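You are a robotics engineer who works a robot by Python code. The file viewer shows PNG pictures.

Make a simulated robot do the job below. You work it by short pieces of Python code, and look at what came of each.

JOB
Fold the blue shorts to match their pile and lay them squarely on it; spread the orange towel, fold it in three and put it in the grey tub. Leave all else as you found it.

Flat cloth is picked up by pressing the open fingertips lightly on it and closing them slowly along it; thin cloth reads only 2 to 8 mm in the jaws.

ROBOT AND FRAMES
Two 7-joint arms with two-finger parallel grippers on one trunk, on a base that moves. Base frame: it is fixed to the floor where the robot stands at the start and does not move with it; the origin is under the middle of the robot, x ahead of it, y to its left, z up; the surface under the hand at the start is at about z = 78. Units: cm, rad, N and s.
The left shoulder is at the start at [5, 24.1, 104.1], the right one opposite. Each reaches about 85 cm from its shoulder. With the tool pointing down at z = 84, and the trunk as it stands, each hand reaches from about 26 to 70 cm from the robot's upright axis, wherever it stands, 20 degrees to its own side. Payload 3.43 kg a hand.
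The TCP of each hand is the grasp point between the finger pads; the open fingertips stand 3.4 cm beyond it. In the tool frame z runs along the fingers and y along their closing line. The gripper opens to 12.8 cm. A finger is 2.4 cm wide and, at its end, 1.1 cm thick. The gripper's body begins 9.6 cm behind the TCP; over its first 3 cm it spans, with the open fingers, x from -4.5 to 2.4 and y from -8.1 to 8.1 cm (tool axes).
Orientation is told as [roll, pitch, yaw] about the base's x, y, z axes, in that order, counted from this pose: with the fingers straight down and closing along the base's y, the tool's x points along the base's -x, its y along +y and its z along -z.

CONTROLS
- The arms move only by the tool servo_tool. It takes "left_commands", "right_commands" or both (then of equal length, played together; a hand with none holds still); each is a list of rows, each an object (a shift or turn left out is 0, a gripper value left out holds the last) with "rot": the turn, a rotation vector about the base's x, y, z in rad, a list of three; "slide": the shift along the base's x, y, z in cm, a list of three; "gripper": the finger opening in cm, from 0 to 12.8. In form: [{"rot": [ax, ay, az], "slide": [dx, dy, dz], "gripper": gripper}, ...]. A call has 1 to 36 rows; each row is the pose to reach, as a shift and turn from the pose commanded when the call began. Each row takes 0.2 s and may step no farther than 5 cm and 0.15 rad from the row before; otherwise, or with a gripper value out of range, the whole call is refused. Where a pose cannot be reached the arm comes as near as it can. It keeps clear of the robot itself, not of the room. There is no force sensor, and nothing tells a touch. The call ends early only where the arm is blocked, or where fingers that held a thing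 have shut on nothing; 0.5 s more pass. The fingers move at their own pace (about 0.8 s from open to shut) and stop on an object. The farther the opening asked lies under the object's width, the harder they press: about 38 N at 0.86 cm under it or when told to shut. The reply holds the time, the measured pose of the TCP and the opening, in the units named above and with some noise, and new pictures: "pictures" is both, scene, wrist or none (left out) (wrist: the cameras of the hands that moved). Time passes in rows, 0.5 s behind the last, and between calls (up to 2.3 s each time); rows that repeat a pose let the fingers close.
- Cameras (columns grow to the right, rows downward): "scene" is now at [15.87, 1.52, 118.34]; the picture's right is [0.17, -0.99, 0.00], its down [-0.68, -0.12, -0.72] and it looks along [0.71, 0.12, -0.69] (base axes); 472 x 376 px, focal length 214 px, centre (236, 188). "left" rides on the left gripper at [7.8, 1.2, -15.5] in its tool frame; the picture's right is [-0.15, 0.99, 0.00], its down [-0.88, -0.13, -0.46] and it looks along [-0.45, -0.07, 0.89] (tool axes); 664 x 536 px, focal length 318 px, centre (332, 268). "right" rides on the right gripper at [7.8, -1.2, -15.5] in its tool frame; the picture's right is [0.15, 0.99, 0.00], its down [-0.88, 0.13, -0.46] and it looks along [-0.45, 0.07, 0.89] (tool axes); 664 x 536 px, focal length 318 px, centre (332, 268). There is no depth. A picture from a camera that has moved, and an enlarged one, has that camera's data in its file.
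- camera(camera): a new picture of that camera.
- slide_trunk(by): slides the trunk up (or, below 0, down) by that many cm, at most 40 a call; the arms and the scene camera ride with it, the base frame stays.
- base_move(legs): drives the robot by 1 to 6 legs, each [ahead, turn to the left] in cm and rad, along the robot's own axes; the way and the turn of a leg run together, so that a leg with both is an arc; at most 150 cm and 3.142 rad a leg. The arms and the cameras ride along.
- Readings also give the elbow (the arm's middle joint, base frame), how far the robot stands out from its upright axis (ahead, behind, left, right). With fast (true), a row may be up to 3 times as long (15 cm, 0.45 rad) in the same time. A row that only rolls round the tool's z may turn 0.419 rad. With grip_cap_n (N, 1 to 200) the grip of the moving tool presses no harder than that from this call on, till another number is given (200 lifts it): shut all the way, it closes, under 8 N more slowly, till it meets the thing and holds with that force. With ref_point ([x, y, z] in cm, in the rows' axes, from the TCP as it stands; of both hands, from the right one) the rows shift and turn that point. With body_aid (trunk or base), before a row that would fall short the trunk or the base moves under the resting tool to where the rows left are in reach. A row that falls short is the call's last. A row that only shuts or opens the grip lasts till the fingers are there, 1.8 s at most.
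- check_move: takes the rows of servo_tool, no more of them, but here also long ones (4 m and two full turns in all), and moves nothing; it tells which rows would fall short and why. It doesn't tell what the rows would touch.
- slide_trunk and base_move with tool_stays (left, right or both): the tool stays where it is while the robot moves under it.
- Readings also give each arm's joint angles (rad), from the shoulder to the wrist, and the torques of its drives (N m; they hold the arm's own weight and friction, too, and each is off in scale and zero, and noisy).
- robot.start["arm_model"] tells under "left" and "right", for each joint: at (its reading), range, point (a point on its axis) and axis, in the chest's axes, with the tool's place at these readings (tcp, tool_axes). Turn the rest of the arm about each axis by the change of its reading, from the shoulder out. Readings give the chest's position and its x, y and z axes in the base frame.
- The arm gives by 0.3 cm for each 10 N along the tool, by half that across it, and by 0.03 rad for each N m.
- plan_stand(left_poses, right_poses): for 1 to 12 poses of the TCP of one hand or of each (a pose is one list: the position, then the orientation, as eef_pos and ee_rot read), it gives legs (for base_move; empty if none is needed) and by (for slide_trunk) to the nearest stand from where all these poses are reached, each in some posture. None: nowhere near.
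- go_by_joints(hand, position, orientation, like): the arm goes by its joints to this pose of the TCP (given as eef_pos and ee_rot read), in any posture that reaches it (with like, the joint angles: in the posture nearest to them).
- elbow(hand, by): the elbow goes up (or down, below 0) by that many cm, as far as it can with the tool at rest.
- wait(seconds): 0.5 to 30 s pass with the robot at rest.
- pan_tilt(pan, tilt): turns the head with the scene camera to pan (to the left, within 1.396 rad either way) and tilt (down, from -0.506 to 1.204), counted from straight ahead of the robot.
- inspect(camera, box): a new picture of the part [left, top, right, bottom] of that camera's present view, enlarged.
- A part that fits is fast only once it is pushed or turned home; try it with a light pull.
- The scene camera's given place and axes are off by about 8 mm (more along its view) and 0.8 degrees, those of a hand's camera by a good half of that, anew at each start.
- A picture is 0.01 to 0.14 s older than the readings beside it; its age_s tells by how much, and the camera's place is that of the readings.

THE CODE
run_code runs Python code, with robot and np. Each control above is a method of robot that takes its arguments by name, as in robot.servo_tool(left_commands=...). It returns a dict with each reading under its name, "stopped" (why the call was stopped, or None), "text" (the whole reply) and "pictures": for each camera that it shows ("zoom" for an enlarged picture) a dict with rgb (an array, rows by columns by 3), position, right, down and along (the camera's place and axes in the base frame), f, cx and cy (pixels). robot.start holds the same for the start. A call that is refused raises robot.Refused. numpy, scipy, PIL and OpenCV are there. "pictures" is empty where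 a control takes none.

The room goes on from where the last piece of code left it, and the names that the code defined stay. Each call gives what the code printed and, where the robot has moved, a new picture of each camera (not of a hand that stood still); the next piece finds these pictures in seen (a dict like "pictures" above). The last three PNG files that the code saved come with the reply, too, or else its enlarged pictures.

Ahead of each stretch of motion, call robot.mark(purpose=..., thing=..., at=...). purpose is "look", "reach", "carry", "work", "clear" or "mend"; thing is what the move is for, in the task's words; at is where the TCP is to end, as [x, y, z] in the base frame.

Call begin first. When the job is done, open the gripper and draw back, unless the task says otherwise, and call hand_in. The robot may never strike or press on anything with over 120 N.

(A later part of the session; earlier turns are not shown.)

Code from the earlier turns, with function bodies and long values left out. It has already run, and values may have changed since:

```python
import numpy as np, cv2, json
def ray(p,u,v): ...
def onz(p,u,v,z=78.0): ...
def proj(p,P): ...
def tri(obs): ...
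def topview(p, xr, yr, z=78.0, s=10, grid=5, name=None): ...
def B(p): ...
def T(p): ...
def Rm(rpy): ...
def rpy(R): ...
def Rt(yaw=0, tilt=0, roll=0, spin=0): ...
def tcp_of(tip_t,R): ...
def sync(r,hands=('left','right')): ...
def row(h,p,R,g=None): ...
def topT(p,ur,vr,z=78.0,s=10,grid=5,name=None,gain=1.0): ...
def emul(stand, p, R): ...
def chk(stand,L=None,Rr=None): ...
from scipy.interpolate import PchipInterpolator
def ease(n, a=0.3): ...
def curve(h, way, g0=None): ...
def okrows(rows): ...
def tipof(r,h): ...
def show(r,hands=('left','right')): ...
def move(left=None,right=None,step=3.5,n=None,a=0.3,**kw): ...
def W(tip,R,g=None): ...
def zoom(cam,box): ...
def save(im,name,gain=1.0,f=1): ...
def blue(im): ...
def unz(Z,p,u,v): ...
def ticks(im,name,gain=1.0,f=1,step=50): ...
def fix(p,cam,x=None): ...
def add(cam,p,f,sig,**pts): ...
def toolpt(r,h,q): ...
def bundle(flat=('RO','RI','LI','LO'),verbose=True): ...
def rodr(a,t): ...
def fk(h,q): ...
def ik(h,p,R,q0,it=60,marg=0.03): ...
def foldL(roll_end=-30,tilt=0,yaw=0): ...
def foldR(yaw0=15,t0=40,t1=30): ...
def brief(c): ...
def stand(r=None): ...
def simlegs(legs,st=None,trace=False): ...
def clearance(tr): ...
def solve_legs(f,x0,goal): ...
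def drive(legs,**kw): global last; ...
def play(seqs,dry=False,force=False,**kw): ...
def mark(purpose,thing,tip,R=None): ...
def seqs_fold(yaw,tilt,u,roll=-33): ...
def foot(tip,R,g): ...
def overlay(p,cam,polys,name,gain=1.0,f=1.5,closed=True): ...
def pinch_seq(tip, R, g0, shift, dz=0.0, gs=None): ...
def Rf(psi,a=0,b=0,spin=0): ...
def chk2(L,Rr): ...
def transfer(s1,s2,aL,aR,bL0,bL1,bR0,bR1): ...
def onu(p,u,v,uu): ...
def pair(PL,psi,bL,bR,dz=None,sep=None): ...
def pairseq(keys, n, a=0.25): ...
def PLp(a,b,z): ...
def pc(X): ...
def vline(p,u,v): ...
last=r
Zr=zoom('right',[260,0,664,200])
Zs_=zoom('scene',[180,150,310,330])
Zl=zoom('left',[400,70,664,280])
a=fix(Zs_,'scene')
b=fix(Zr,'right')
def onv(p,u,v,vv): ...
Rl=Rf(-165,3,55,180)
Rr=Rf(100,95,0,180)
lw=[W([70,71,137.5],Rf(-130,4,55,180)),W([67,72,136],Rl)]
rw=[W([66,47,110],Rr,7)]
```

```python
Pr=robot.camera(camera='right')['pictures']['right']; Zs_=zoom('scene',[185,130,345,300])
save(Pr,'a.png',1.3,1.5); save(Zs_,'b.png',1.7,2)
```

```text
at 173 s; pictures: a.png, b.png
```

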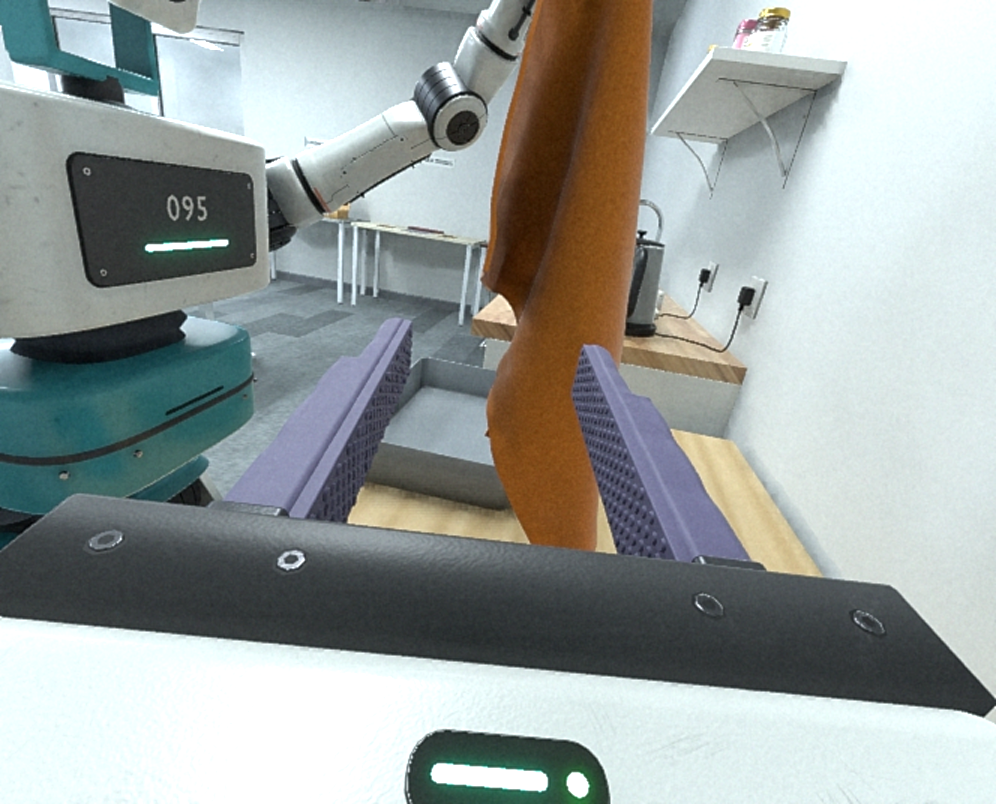

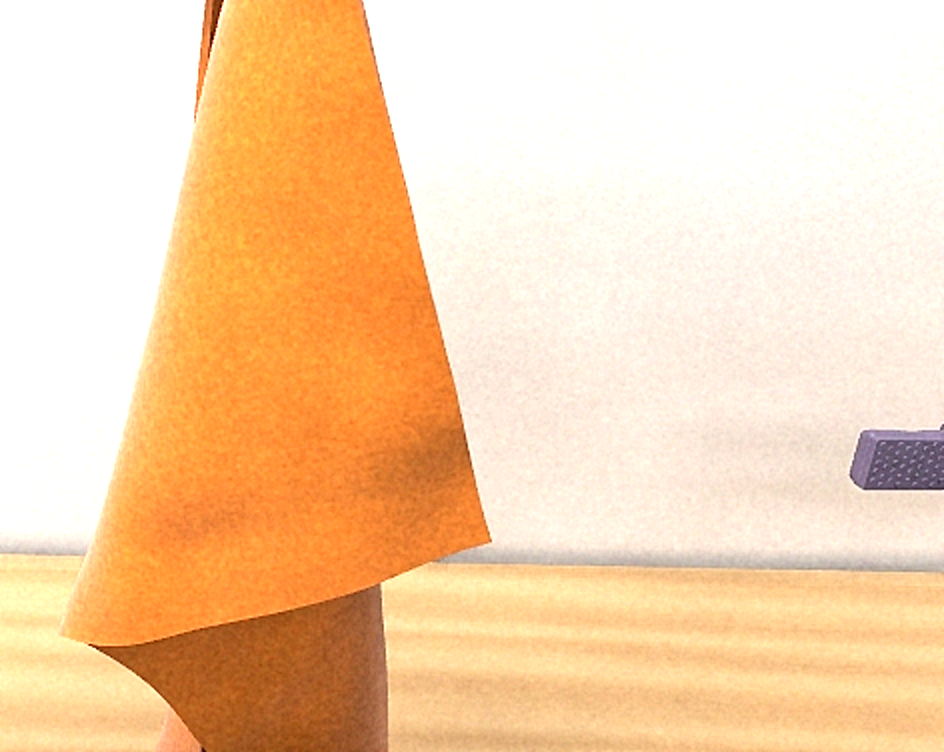

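```python
Zr=zoom('right',[280,110,400,230]); save(Zr,'a.png',1.8,1.4)
a=fix(Zs_,'scene'); b=fix(Pr,'right')
X,e=tri([(a,491/2,541/2),(b,484/1.5,282/1.5)]); Bc=T(X); print('B',np.round(Bc,2),e,'from grip',np.linalg.norm(Bc-tipof(last,'left')))
# points up the short edge: intersect the scene ray with the right camera's silhouette
for (u,v) in [(455,385),(420,240),(380,70)]:
    for uu in (64.5,65.5,66.5,67.5): P=onu(a,u/2,v/2,uu); print(np.round(P,1),np.round(proj(b,B(P))*1.5),end=' | ')
    print()
for (u,v) in [(440,560),(380,585),(250,622)]:
    for uu in (62,63.5,65,66.5): P=onu(a,u/2,v/2,uu); print(np.round(P,1),np.round(proj(b,B(P))*1.5),end=' | ')
    print()
```

```text
B [ 62.17  64.71 110.57] [array([0.1, 0.6]), array([ 0.2, -0.2])] from grip 26.91230388345193
[ 64.5  65.9 115.3] [527. 221.] | [ 65.5  65.8 114.8] [539. 229.] | [ 66.5  65.7 114.4] [551. 238.] | [ 67.5  65.5 113.9] [563. 247.] | 
[ 64.5  67.4 120.5] [541. 144.] | [ 65.5  67.3 120.2] [554. 151.] | [ 66.5  67.2 119.9] [567. 157.] | [ 67.5  67.1 119.6] [580. 163.] | 
[ 64.5  68.8 126. ] [557.  60.] | [ 65.5  68.8 125.9] [570.  63.] | [ 66.5  68.8 125.8] [584.  67.] | [ 67.5  68.7 125.7] [598.  70.] | 
[ 62.   66.4 110. ] [485. 286.] | [ 63.5  66.2 108.9] [501. 303.] | [ 65.   66.1 107.9] [517. 320.] | [ 66.5  65.9 106.8] [533. 336.] | 
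[ 62.   68.4 108.9] [488. 296.] | [ 63.5  68.4 107.8] [503. 312.] | [ 65.   68.3 106.7] [519. 328.] | [ 66.5  68.2 105.6] [534. 344.] | 
[ 62.   72.9 107.3] [494. 305.] | [ 63.5  73.1 106.1] [508. 320.] | [ 65.   73.2 105. ] [522. 335.] | [ 66.5  73.4 103.8] [535. 349.] |
at 173 s; pictures: a.png
```

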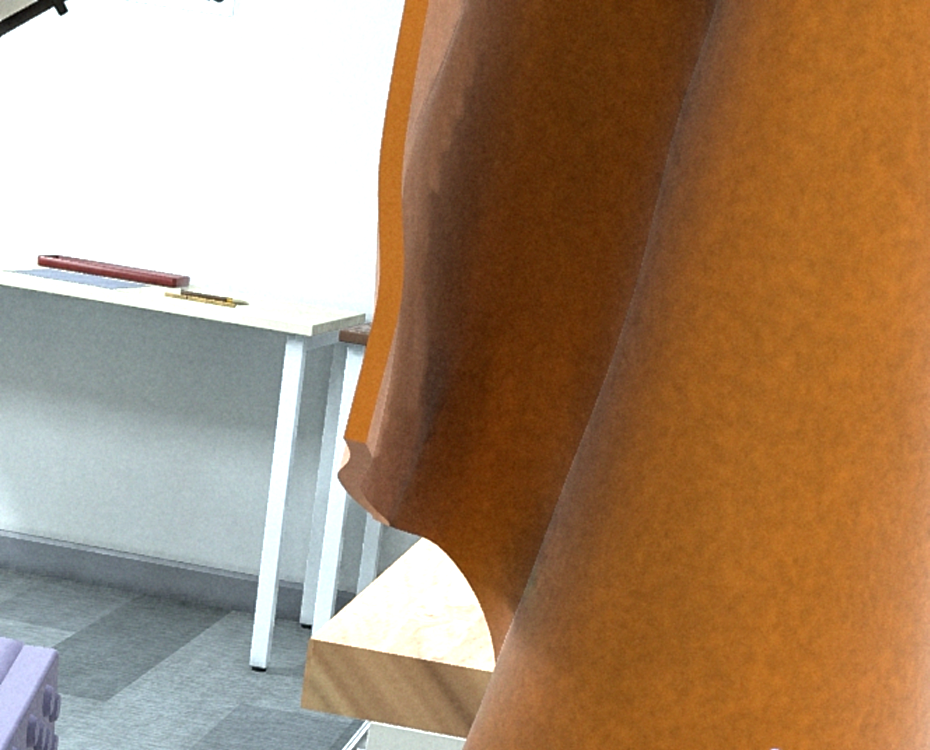

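```python
X,e=tri([(a,491/2,541/2),(fix(Zr,'right'),355/1.4,440/1.4)]); Bc=T(X); print(np.round(Bc,2),e)
Rr=Rf(93,113,0,180); dz_=T(Rr[:,2]); g=Bc+3.8*dz_+[0.1,0,0.2]
f,_=curve('right',[W(g-8*dz_,Rr,4.2),W(g,Rr,4.0)])
seq=[f(s) for s in ease(11,0.35)]+[(tcp_of(g,Rr),Rr,x) for x in (2.0,0)]
mark('reach','orange towel: second corner',g,Rr)
r=play({'right':seq},pictures='both')
save(zoom('scene',[215,200,315,290]),'b.png',1.7,2)
```

```text
[ 61.83  64.86 111.13] [array([-0.9, -3.8]), array([-6.9,  7.2])]
right tip(T) [ 61.7   68.35 112.79] err [-0.03 -0.   -0.01] rerr 0.006 gap 0.31 q [1.145, 0.916, -1.269, 1.822, 0.274, 0.831, -1.934] tau [13.07, 1.23, 8.45, 2.32, 0.69, 0.24, 0.02] elb [ 42.  22. 102.]
t 176.6 chest z 110.05 {}
at 177 s; pictures: scene, right, b.png
```

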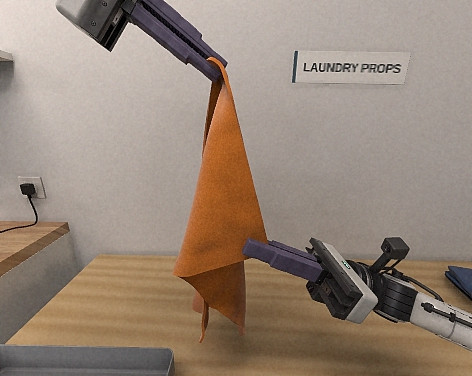

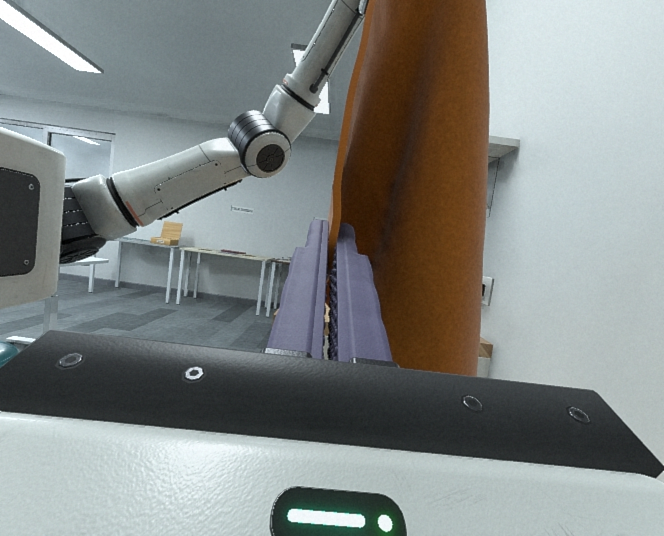

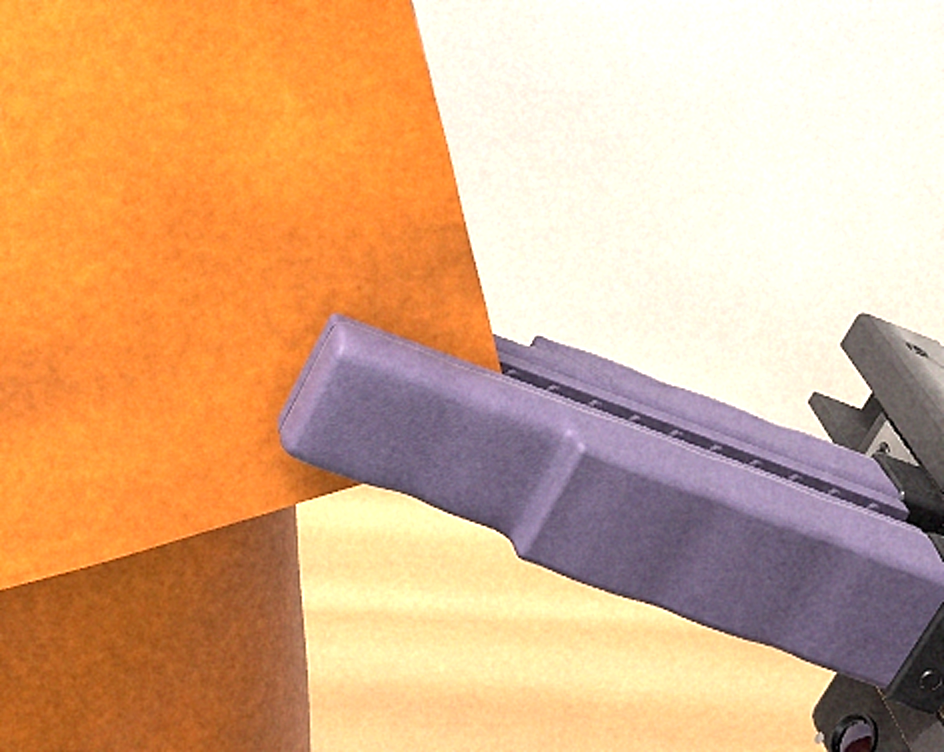

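```python
pL0=tipof(last,'left'); pR0=tipof(last,'right'); d0=pR0-pL0; D=np.linalg.norm(d0); print(D)
def hold_seq(n,a=0.28):
    L=[];Rr_=[]
    u0=d0/D; u1=np.array([0,-1.,0]); om=np.arccos(u0@u1)
    for s in ease(n,a):
        un=(np.sin((1-s)*om)*u0+np.sin(s*om)*u1)/np.sin(om)
        pl=pL0+(np.array([84,67,0])-pL0*[1,1,0])*s*[1,1,0]+np.array([0,0,(129.5-pL0[2])*s**2.5])
        Rl=Rf(-165+75*s,3+32*s,55+10*s,180); Rr=Rf(93-3*s,113-78*s,-65*s,180)
        L.append((tcp_of(pl,Rl),Rl,None)); Rr_.append((tcp_of(pl+un*(D-0.1*s),Rr),Rr,None))
    return {'left':L,'right':Rr_}
sq=hold_seq(20); print(okrows([row('left',p,R) for p,R,g in sq['left']]),okrows([row('right',p,R) for p,R,g in sq['right']]))
mark('work','orange towel: spread',[84,67,129.5],Rf(-90,35,65,180))
r=play(sq,pictures='both')
```

```text
24.107788964273965
True True
left tip(T) [ 83.96  67.01 129.48] err [-0.04 -0.   -0.01] rerr 0.005 gap 0.43 q [2.058, 0.398, -1.347, 1.286, -1.653, 0.93, -0.897] tau [17.92, 0.59, 5.72, -1.83, -0.43, -1.27, -0.08] elb [ 49. 104. 124.]
right tip(T) [ 83.97  43.05 129.52] err [-0.03  0.06  0.02] rerr 0.001 gap 0.29 q [2.15, 0.922, -1.499, 1.18, -1.056, 1.028, -1.628] tau [14.84, -3.24, 6.97, -1.19, 0.3, -1.5, 0.02] elb [ 40.  22. 121.]
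t 181.0 chest z 109.92 {}
at 181 s; pictures: scene, right, left
```

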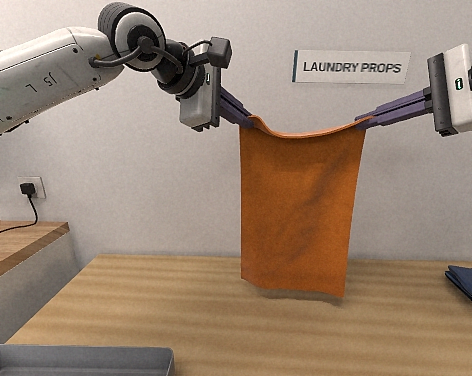

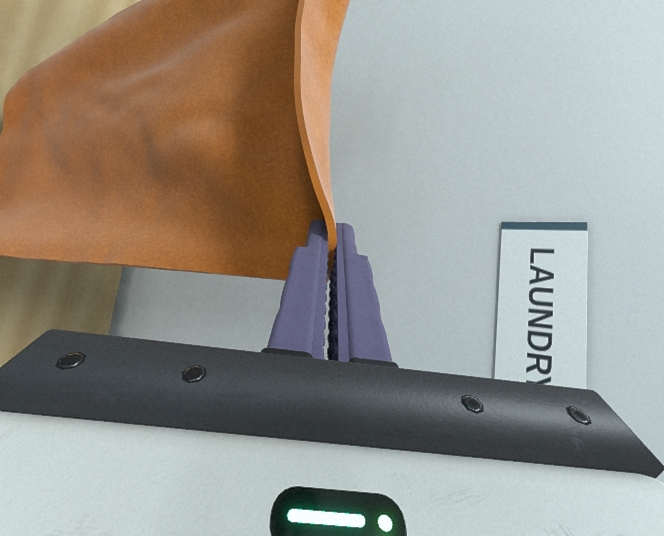

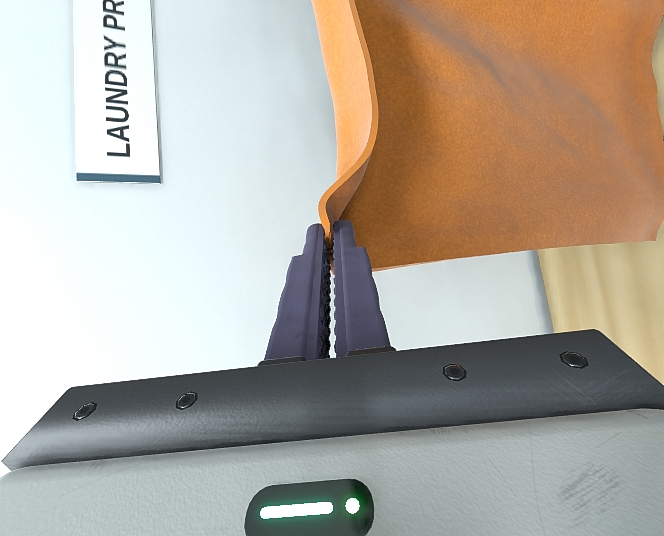

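```python
Zs_=zoom('scene',[200,105,400,315]); save(Zs_,'a.png',1.7,2)
def folds(un,uf,vl,vr,rot=28,af=35,an=15):
    ln=uf-un
    L=[(None,[60,vl-3,100],Rf(-90,25,30,180)),(None,[un+3,vl-3,80],Rf(-90,25,20,180)),(None,[un+2,vl-3,88],Rf(-90,an,10,180)),(None,[un+3,vl-2,78.5],Rf(-90,an,0,180)),(None,[un+ln/3,vl-2,90],Rf(-90,an,0,180)),(None,[un+ln*2/3-5,vl-2,80],Rf(-90,an,-10,180)),
       (None,[uf-6,vl-2,88],Rf(-90+rot,af,5,180)),(None,[uf-3.2,vl-2,78.7],Rf(-90+rot,af,0,180)),(None,[uf-ln/3,vl-2,90],Rf(-90,af,10,180)),(None,[un+ln/3+5,vl-2,80],Rf(-90,af,20,180))]
    Rr=[(None,[60,vr+3,100],Rf(90,25,-30,180)),(None,[un+3,vr+3,80],Rf(90,25,-20,180)),(None,[un+2,vr+3,88],Rf(90,an,-10,180)),(None,[un+3,vr+2,78.5],Rf(90,an,0,180)),(None,[un+ln/3,vr+2,90],Rf(90,an,0,180)),(None,[un+ln*2/3-5,vr+2,80],Rf(90,an,10,180)),
       (None,[uf-6,vr+2,88],Rf(90-rot,af,-5,180)),(None,[uf-3.2,vr+2,78.7],Rf(90-rot,af,0,180)),(None,[uf-ln/3,vr+2,90],Rf(90,af,-10,180)),(None,[un+ln/3+5,vr+2,80],Rf(90,af,-20,180))]
    return L,Rr
for un in (41,43):
    for vl in (70,74):
        for rot,af in ((28,35),(38,40)):
            print(un,vl,rot,af,brief(chk2(*folds(un,un+50,vl,vl-30,rot,af))))
```

```text
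41 70 28 35 L:row 2, 3|row 2: joint 4 at its end (1 is at the shoulder)|9.1 R:row 2, 3, 4|row 2: joint 4 at its end (1 is at the shoulder)|11.6
41 70 38 40 L:row 2, 3|row 2: joint 4 at its end (1 is at the shoulder)|9.1 R:row 2, 3, 4|row 2: joint 4 at its end (1 is at the shoulder)|11.6
41 74 28 35 L:row 2, 3|row 2: joint 4 at its end (1 is at the shoulder)|14.5 R:row 2, 3, 4|row 2: joint 4 at its end (1 is at the shoulder)|15.8
41 74 38 40 L:row 2, 3|row 2: joint 4 at its end (1 is at the shoulder)|14.5 R:row 2, 3, 4|row 2: joint 4 at its end (1 is at the shoulder)|15.8
43 70 28 35 L:row 2|row 2: joint 4 at its end (1 is at the shoulder)|4.8 R:row 2, 3, 4, 8|row 2: joint 4 at its end (1 is at the shoulder)|8.5
43 70 38 40 L:row 2|row 2: joint 4 at its end (1 is at the shoulder)|4.8 R:row 2, 3, 4|row 2: joint 4 at its end (1 is at the shoulder)|8.5
43 74 28 35 L:row 2, 3|row 2: joint 4 at its end (1 is at the shoulder)|12.1 R:row 2, 3, 4|row 2: joint 4 at its end (1 is at the shoulder)|13.8
43 74 38 40 L:row 2, 3|row 2: joint 4 at its end (1 is at the shoulder)|12.1 R:row 2, 3, 4|row 2: joint 4 at its end (1 is at the shoulder)|13.8
at 184 s; pictures: scene, a.png
```

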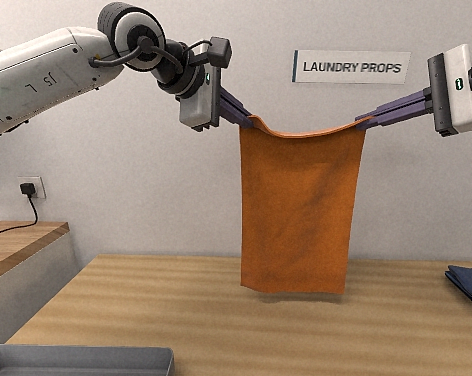

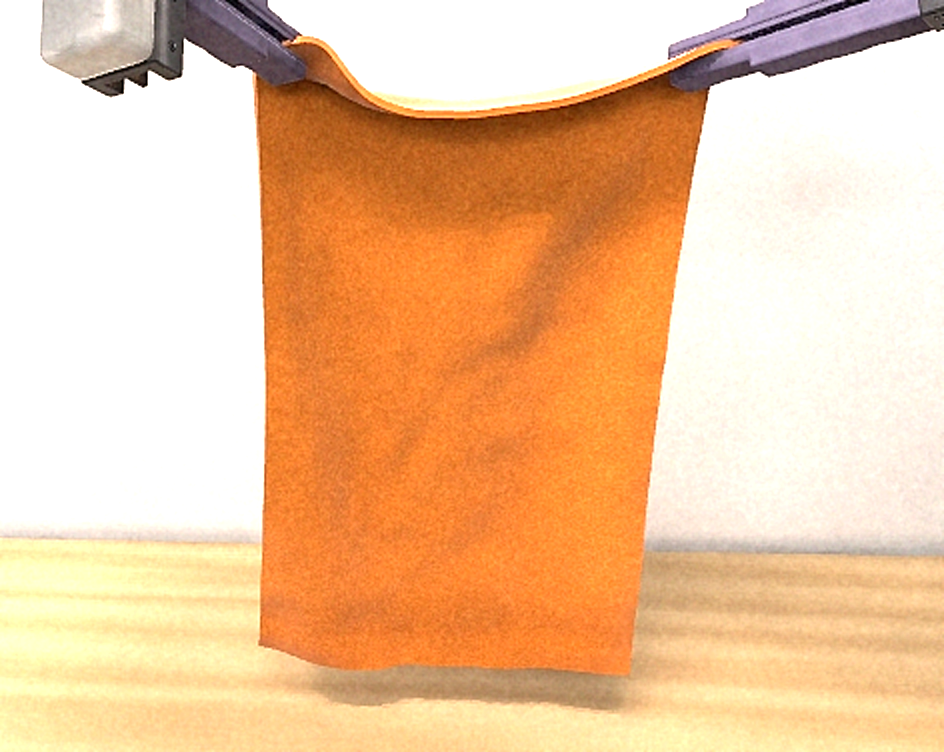

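```python
q=fix(Zs_,'scene')
for (u,v) in [(260,643),(630,675)]: print([np.round(onu(q,u/2,v/2,uu),1).tolist() for uu in (82,84,86)])
def folds(un,uf,vl,vr,rot=28,af=35,an=15,ae=15,be=5,st=None):
    ln=uf-un
    L=[(st,[60,vl-3,100],Rf(-90,25,30,180)),(st,[un+3.5,vl-3,80],Rf(-90,ae,be,180)),(st,[un+3,vl-2,86],Rf(-90,an,0,180)),(st,[un+3,vl-2,78.5],Rf(-90,an,0,180)),(st,[un+ln/3,vl-2,90],Rf(-90,an,0,180)),(st,[un+ln*2/3-5,vl-2,80],Rf(-90,an,-10,180)),
       (st,[uf-6,vl-2,88],Rf(-90+rot,af,5,180)),(st,[uf-3.2,vl-2,78.7],Rf(-90+rot,af,0,180)),(st,[uf-ln/3,vl-2,90],Rf(-90,af,10,180)),(st,[un+ln/3+5,vl-2,80],Rf(-90,af,20,180))]
    Rr=[(st,[60,vr+3,100],Rf(90,25,-30,180)),(st,[un+3.5,vr+3,80],Rf(90,ae,-be,180)),(st,[un+3,vr+2,86],Rf(90,an,0,180)),(st,[un+3,vr+2,78.5],Rf(90,an,0,180)),(st,[un+ln/3,vr+2,90],Rf(90,an,0,180)),(st,[un+ln*2/3-5,vr+2,80],Rf(90,an,10,180)),
       (st,[uf-6,vr+2,88],Rf(90-rot,af,-5,180)),(st,[uf-3.2,vr+2,78.7],Rf(90-rot,af,0,180)),(st,[uf-ln/3,vr+2,90],Rf(90,af,-10,180)),(st,[un+ln/3+5,vr+2,80],Rf(90,af,-20,180))]
    return L,Rr
for un in (43,45,47):
    for vl in (68,):
        for an,ae,be in ((0,10,0),(15,25,0),(30,30,0),(0,25,10)):
            print(un,vl,an,ae,be,brief(chk2(*folds(un,un+49,vl,vl-30,40,42,an,ae,be))))
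```

```text
[[82.0, 68.1, 87.1], [84.0, 68.0, 85.4], [86.0, 68.0, 83.6]]
[[82.0, 39.8, 84.8], [84.0, 38.5, 83.0], [86.0, 37.2, 81.1]]
43 68 0 10 0 OK
43 68 15 25 0 OK
43 68 30 30 0 OK
43 68 0 25 10 OK
45 68 0 10 0 OK
45 68 15 25 0 OK
45 68 30 30 0 OK
45 68 0 25 10 OK
47 68 0 10 0 L:row 6, 7|row 6: the arm is stretched|2.0 R:row 8|row 8: the arm is stretched|1.2
47 68 15 25 0 R:row 8|row 8: the arm is stretched|1.3
47 68 30 30 0 R:row 8|row 8: the arm is stretched|1.3
47 68 0 25 10 L:row 6, 7|row 6: the arm is stretched|2.0 R:row 8|row 8: the arm is stretched|1.2
at 184 s; pictures: scene
```

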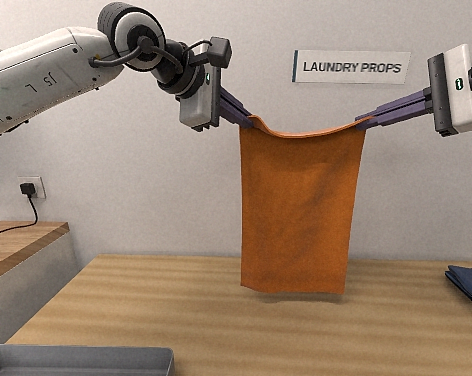

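```python
def lr_seq(keys,n,a=0.25,sL=180,sR=180):
    # keys rows: u, v centre, z, half separation, a, b, rot
    K=np.array(keys,float); d=np.maximum(np.linalg.norm(np.diff(K[:,:3],axis=0),axis=1),0.3); s=np.concatenate([[0],np.cumsum(d)]); s/=s[-1]
    f=PchipInterpolator(s,K); L=[];Rr_=[]
    for t in ease(n,a):
        u,v,z,hs,aa,bb,ro=f(t); Rl=Rf(-90+ro,aa,bb,sL); Rr=Rf(90-ro,aa,-bb,sR)
        L.append((tcp_of([u,v+hs,z],Rl),Rl,None)); Rr_.append((tcp_of([u,v-hs,z],Rr),Rr,None))
    return {'left':L,'right':Rr_}
keys=[[84,55,129.5,12.0,35,65,0],[90,54,128.6,12.15,35,72,0],[92.5,53.4,126.5,12.2,35,74,0],[91,53.2,123,12.2,35,71,0],[76,53.2,107.5,12.25,33,48,0],[60,53.2,91.8,12.25,30,22,0],[50,53.2,82.3,12.25,28,10,0],[46.3,53.2,79.6,12.25,27,7,0]]
sq=lr_seq(keys,34,0.25); print(okrows([row('left',p,R) for p,R,g in sq['left']]))
mark('work','orange towel: spread',[46.3,65.45,79.6],Rf(-90,27,7,180))
r=play(sq,pictures='both')
```

```text
True
left tip(T) [46.29 65.41 79.6 ] err [-0.01 -0.04  0.  ] rerr 0.006 gap 0.43 q [1.459, 0.492, -1.744, 2.379, -2.091, 1.087, 0.379] tau [12.14, -0.05, 4.93, 1.82, -0.27, -0.47, -0.05] elb [ 51. 107. 106.]
right tip(T) [46.33 40.93 79.58] err [ 0.03 -0.01 -0.02] rerr 0.004 gap 0.29 q [1.667, 1.834, -1.92, 2.365, -1.393, 1.086, -1.173] tau [1.65, -0.91, 6.69, 1.17, 0.37, -0.32, 0.16] elb [ 17.  15. 109.]
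t 191.1 chest z 109.96 {}
at 191 s; pictures: scene, right, left
```

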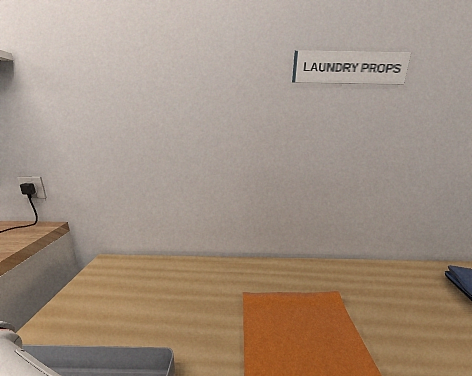

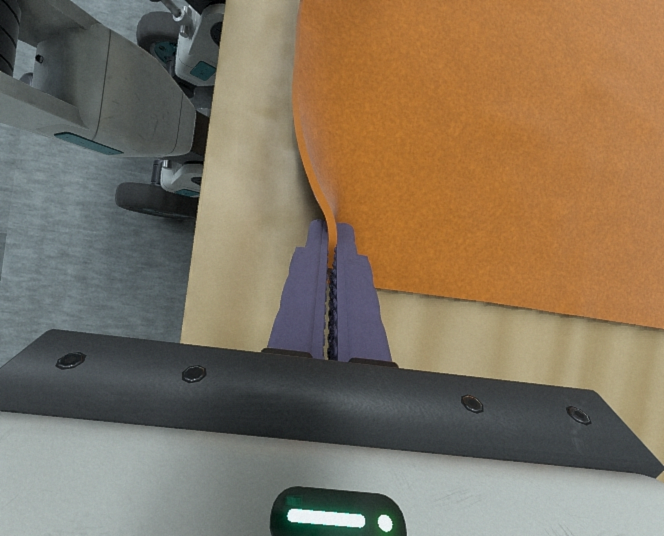

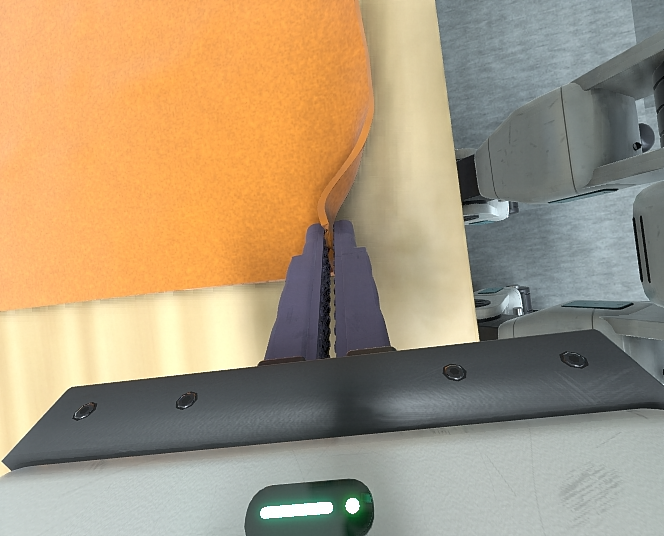

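```python
seqL=[];seqR=[]
for du,dv,z,g,aa,bb in [(0,0,79.7,3.5,27,7),(-0.3,0,79.9,6.5,27,6),(-0.5,0.1,80.5,6.5,27,5),(-0.5,0.4,82,6.5,25,4),(-0.3,0.7,84,6.5,23,2),(0,0.9,85.5,6.5,21,1),(0.2,1,86,6.5,20,0)]:
    Rl=Rf(-90,aa,bb,180); Rr=Rf(90,aa,-bb,180)
    seqL.append((tcp_of([46.3+du,65.45+dv,z],Rl),Rl,g)); seqR.append((tcp_of([46.3+du,40.95-dv,z],Rr),Rr,g))
mark('clear','orange towel',[46.5,66.45,86],Rl)
r=play({'left':seqL,'right':seqR},pictures='wrist')
r=robot.pan_tilt(pan=-0.35,tilt=0.92); last=r; S15=r['pictures']['scene']
```

```text
left tip(T) [46.49 66.48 86.02] err [-0.02  0.02  0.03] rerr 0.003 gap 6.46 q [1.655, 0.449, -1.583, 2.271, -1.588, 1.206, 0.265] tau [13.5, 0.61, 5.39, 0.15, -0.24, -0.59, -0.02] elb [ 52. 105. 112.]
right tip(T) [46.44 39.94 86.02] err [-0.07 -0.01  0.03] rerr 0.005 gap 6.5 q [1.758, 1.705, -1.679, 2.346, -1.257, 1.431, -0.939] tau [3.86, -1.25, 6.33, -0.67, 0.41, -0.33, 0.05] elb [ 21.  14. 109.]
t 193.0 chest z 109.78 {}
at 194 s; pictures: scene, right, left
```

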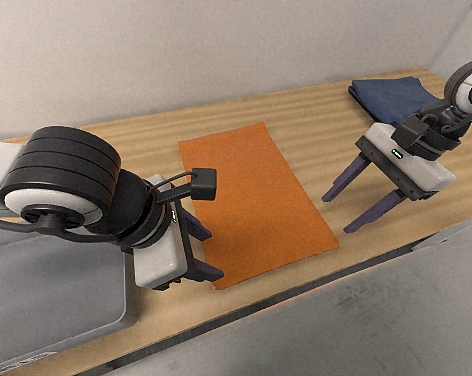

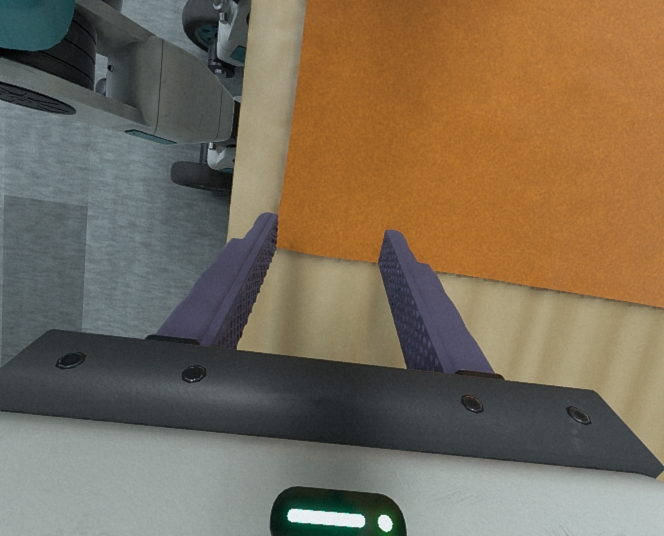

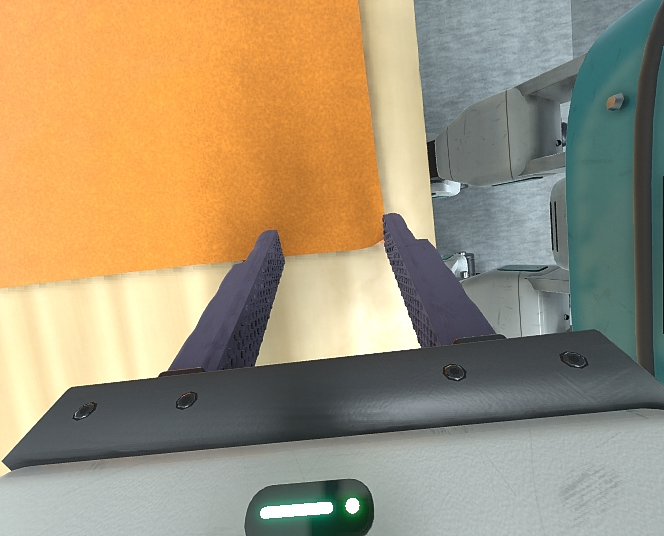

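```python
H15=dict(seen)
Zs_=zoom('scene',[160,110,350,300]); q=fix(Zs_,'scene')
topT(q,(36,98),(30,76),z=78.35,s=14,name='a.png',gain=1.5)
def corners(p,z=78.35,zr=(36,100),vr=(25,80),s=10):
    im=topT(p,zr,vr,z=z,s=s,grid=0).astype(float)
    m=((im[...,0]>1.55*im[...,1])&(im[...,0]>2.3*im[...,2])&(im[...,0]>50)).astype(np.uint8)
    m=cv2.morphologyEx(m,cv2.MORPH_OPEN,np.ones((5,5)))
    ii,jj=np.nonzero(m); U=zr[1]-ii/s; V=vr[1]-jj/s
    out={}
    for nm,(su,sv) in dict(NL=(-1,1),NR=(-1,-1),FL=(1,1),FR=(1,-1)).items():
        k=np.argmax(su*U+sv*V); out[nm]=np.round([U[k],V[k]],1)
    return out,m.sum()/s/s
print(corners(q))
print('NR hand',np.round(T(onz(fix(H15['right'],'right'),277,248,78.35)),2),np.round(T(onz(fix(H15['right'],'right'),660,308,78.35)),2),np.round(T(onz(fix(H15['right'],'right'),306,2,78.35)),2))
print('NL hand',np.round(T(onz(fix(H15['left'],'left'),384,243,78.6)),2),np.round(T(onz(fix(H15['left'],'left'),2,288,78.35)),2),np.round(T(onz(fix(H15['left'],'left'),359,2,78.35)),2),np.round(T(onz(fix(H15['left'],'left'),310,255,78.35)),2))
```

```text
({'NL': array([42.4, 67.4]), 'NR': array([42.1, 38.8]), 'FL': array([87.8, 67.1]), 'FR': array([89.5, 37. ])}, np.float64(1247.94))
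NR hand [42.51 38.46 78.35] [78.21 37.77 78.35] [42.47 57.87 78.35]
NL hand [42.51 67.58 78.6 ] [78.06 67.06 78.35] [42.26 48.54 78.35] [48.98 67.79 78.35]
at 194 s; pictures: a.png
```

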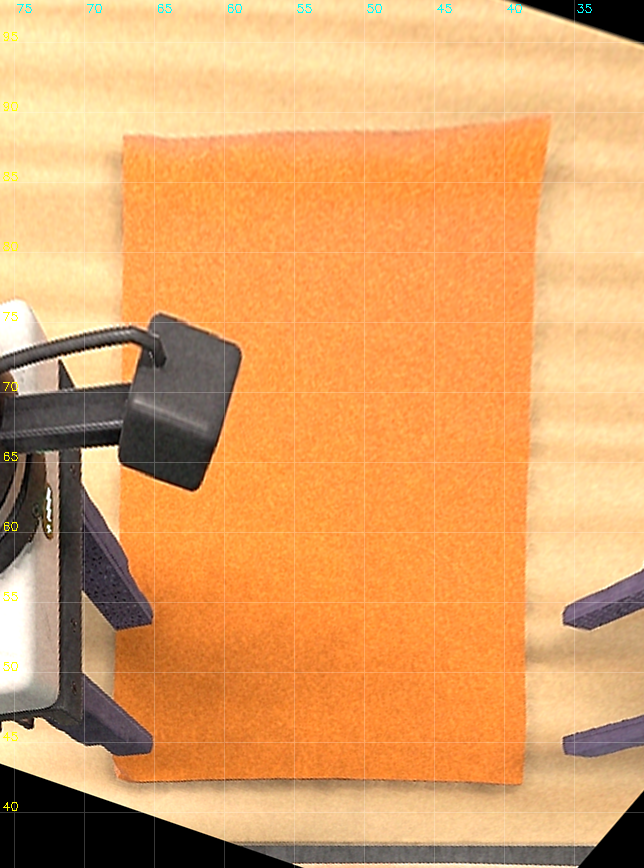

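```python
Za=zoom('scene',[170,125,215,165]); Zb_=zoom('scene',[235,108,285,148]); Zc=zoom('scene',[170,100,290,190])
save(Za,'a.png',1.7,2); save(Zb_,'b.png',1.7,2); save(Zc,'c.png',1.7,2)
```

```text
at 194 s; pictures: a.png, b.png, c.png
```

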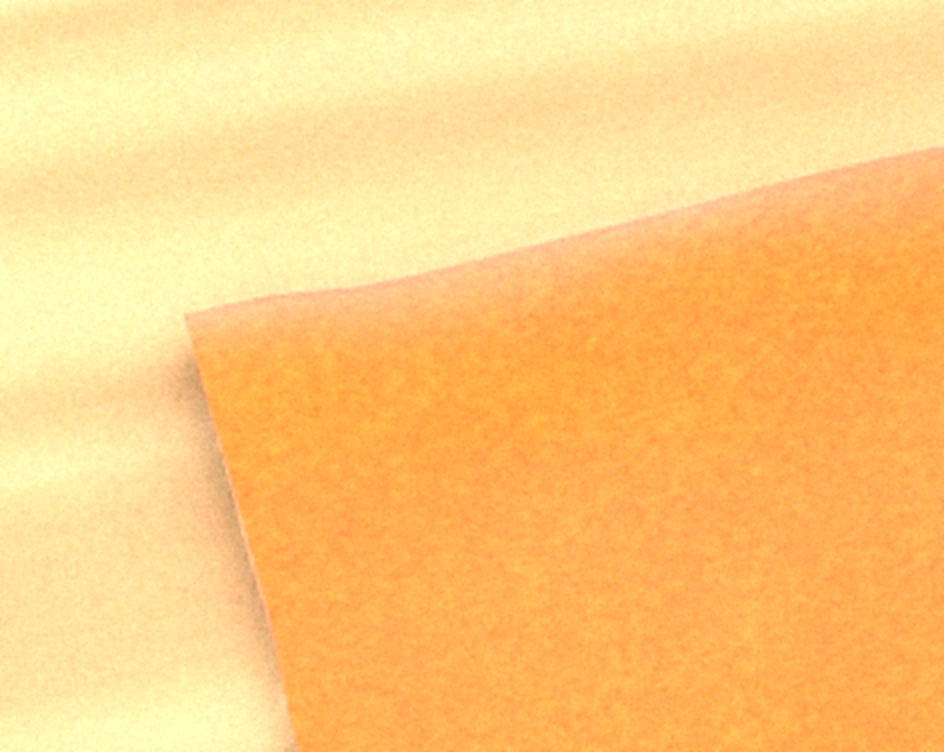

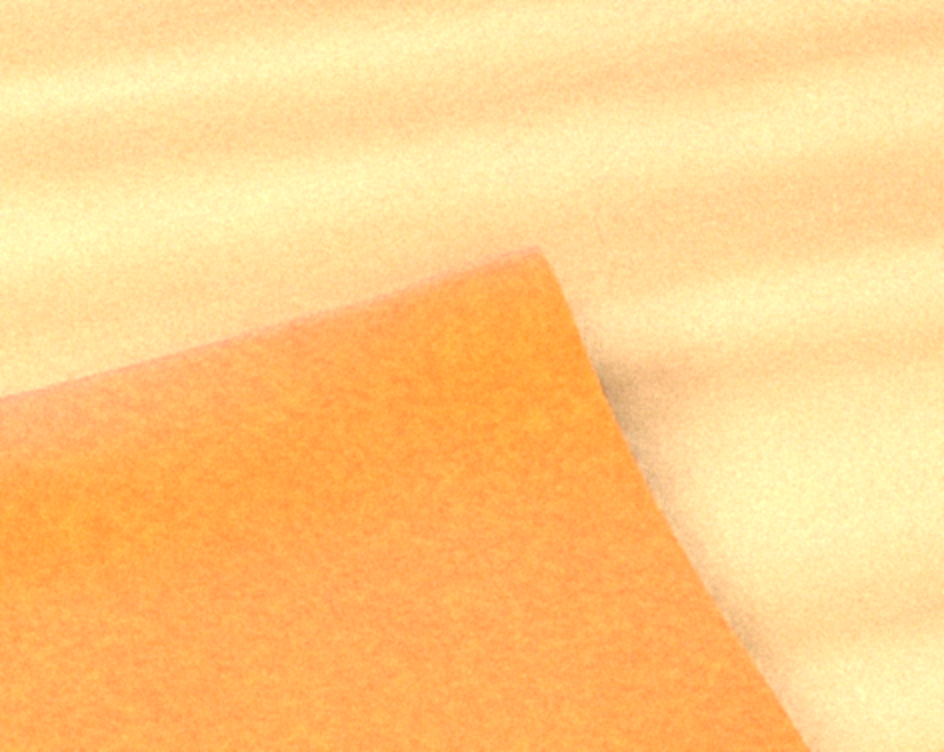

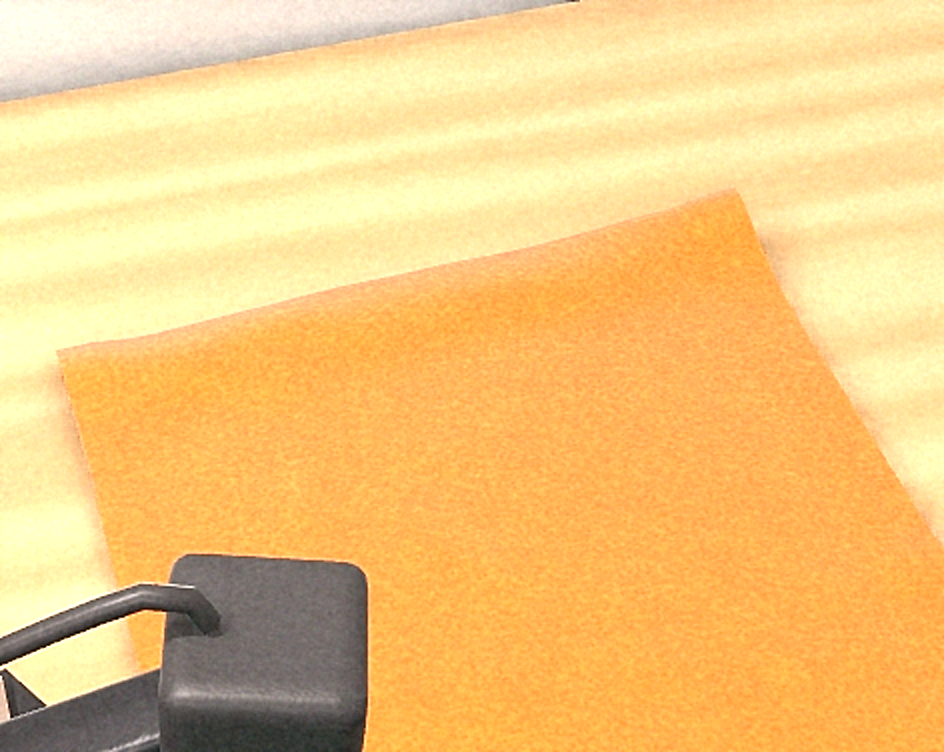

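```python
def both_pinch(tl,Rl,tr,Rr,g0,shl=(0,0,0),shr=(0,0,0),n=7,pre=None,gs=None,**kw):
    out={}
    for h,t,R,sh in (('left',tl,Rl,shl),('right',tr,Rr,shr)):
        t=np.array(t,float); way=(pre[h] if pre else [])+[W(t+[0,0,2.5],R,g0),W(t,R,g0)]
        f,_=curve(h,way)
        out[h]=[f(s) for s in ease(n,0.35)]+pinch_seq(t,R,g0,sh,gs=gs or [g for g in np.arange(g0-0.55,1.6,-0.55)]+[1.1,0])
    print(len(out['left']),[okrows([row(h,p,R) for p,R,g in out[h]]) for h in out])
    return play(out,**kw)
Rl=Rf(-90,12,0,180); Rr=Rf(90,12,0,180)
mark('mend','orange towel: spread the tucked far edge',[46.4,65.6,78.2],Rl)
r=both_pinch([46.4,65.6,78.2],Rl,[46.4,40.6,78.2],Rr,6.5,pictures='both')
save(zoom('left',[230,140,440,310]),'a.png',1.0,1.3); save(zoom('right',[230,140,440,310]),'b.png',1.3,1.3)
```

```text
17 [True, True]
left tip(T) [46.47 65.53 78.57] err [ 0.06 -0.05  0.36] rerr 0.007 gap 0.72 q [1.574, 0.274, -1.749, 2.149, -1.735, 1.216, 0.325] tau [10.3, -0.56, 2.31, 1.14, 0.59, 0.06, -0.06] elb [ 54. 100. 110.]
right tip(T) [46.49 40.65 78.6 ] err [0.08 0.06 0.4 ] rerr 0.006 gap 0.68 q [1.58, 1.58, -1.785, 2.402, -1.58, 1.276, -0.771] tau [1.86, -0.13, 3.26, 0.43, 0.09, 0.25, 0.09] elb [ 25.  14. 109.]
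t 202.3 chest z 109.8 {}
at 202 s; pictures: scene, right, left, a.png, b.png
```

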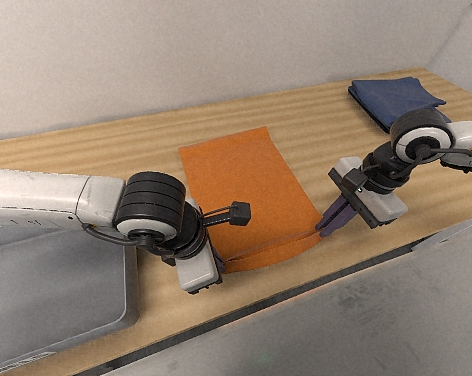

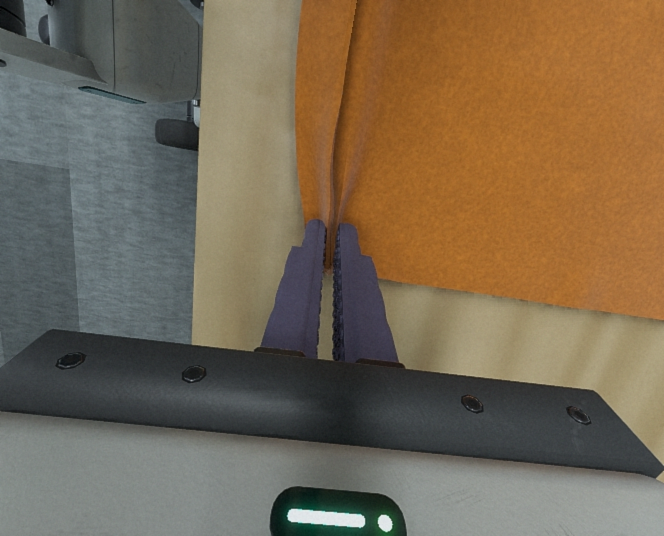

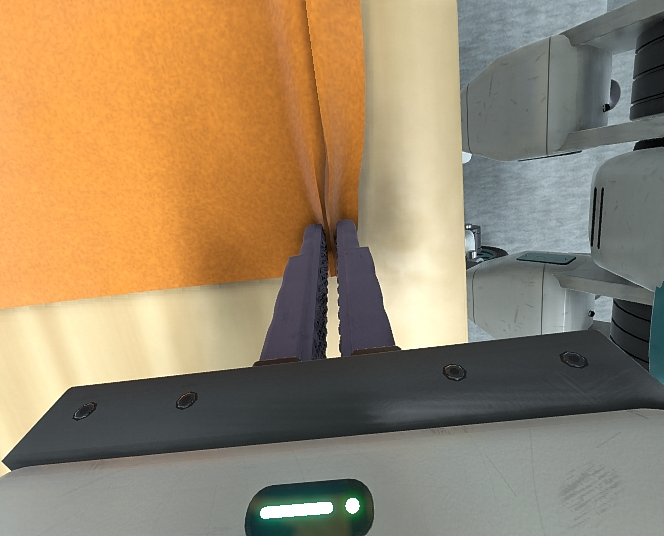

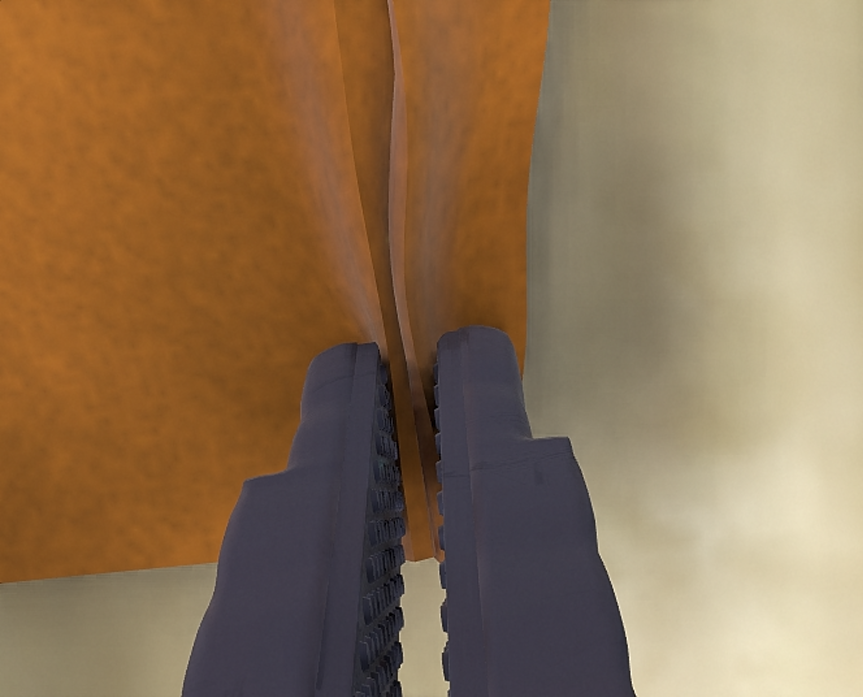

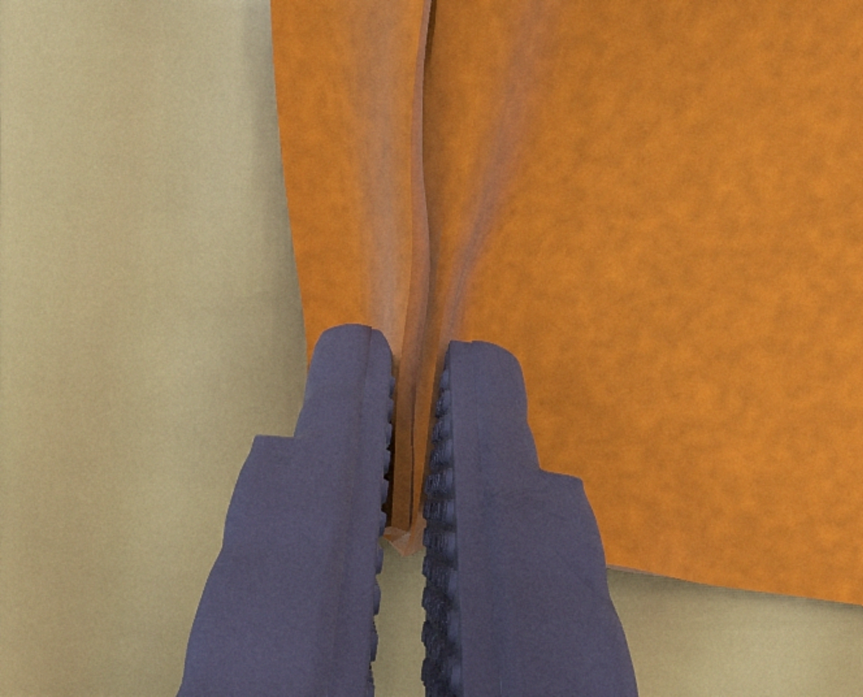

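```python
keys=[[46.4,53.1,78.2,12.5,12,0,0],[47.2,53.1,83,12.5,12,2,0],[61,53.1,100,12.5,13,25,0],[80,53.1,120,12.5,14,55,0],[89,53.1,124.3,12.5,15,68,0],[98,53.1,124,12.5,15,78,0]]
sq=lr_seq(keys,28,0.3); print(okrows([row('left',p,R) for p,R,g in sq['left']]))
mark('mend','orange towel: spread the tucked far edge',[98,65.6,124],Rf(-90,15,78,180))
r=play(sq,pictures='none')
```

```text
True
left tip(T) [ 97.97  65.52 123.9 ] err [-0.03 -0.08 -0.09] rerr 0.004 gap 0.7 q [1.944, 0.052, -1.569, 0.878, -2.232, 0.742, -0.593] tau [21.61, 1.91, 4.53, -1.42, -1.22, -0.77, -0.03] elb [ 52.  93. 121.]
right tip(T) [ 97.94  40.58 123.95] err [-0.06 -0.02 -0.04] rerr 0.004 gap 0.67 q [1.841, 0.752, -1.37, 1.098, -1.728, 0.646, -1.365] tau [18.59, -1.33, 7.71, -0.72, -0.01, -1.51, 0.05] elb [ 46.  26. 117.]
t 208.4 chest z 110.02 {}
at 208 s; pictures: scene, right, left
```

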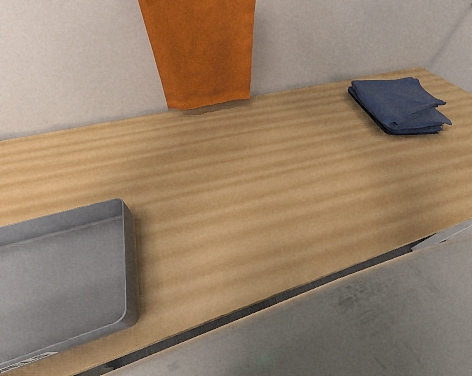

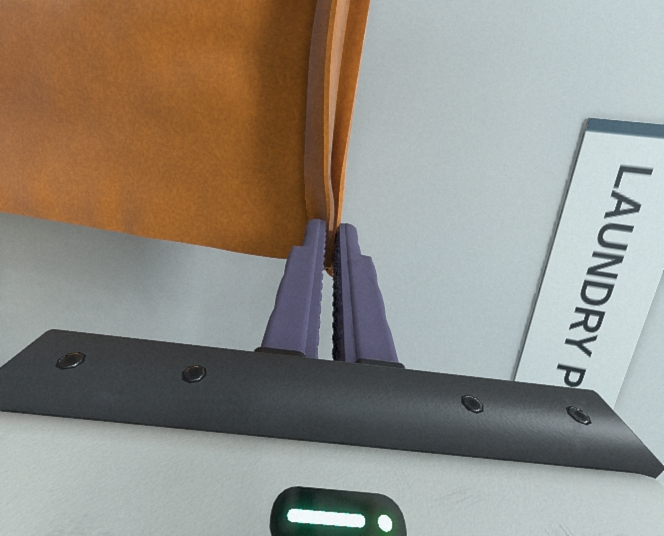

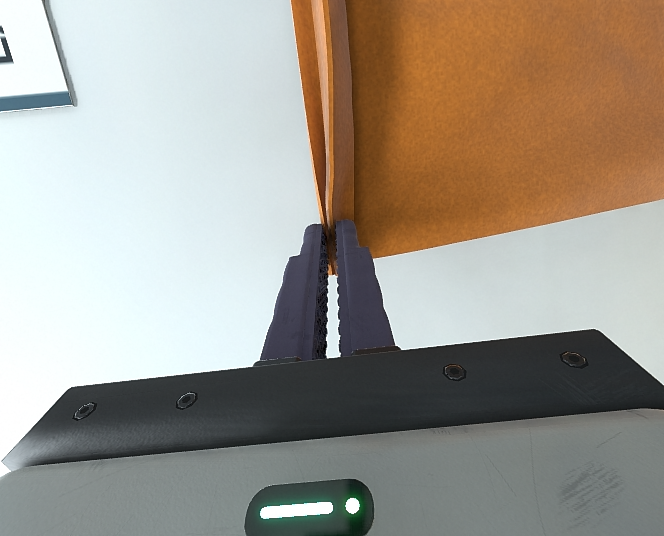

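```python
Zs_=zoom('scene',[130,0,310,150]); save(Zs_,'a.png',1.6,2)
Zs2=zoom('scene',[130,0,310,150]); print(np.abs(Zs_['rgb'].astype(float)-Zs2['rgb']).mean())
save(robot.camera(camera='right')['pictures']['right'],'b.png',1.2)
```

```text
4.261023335136435
at 210 s; pictures: a.png, b.png
```

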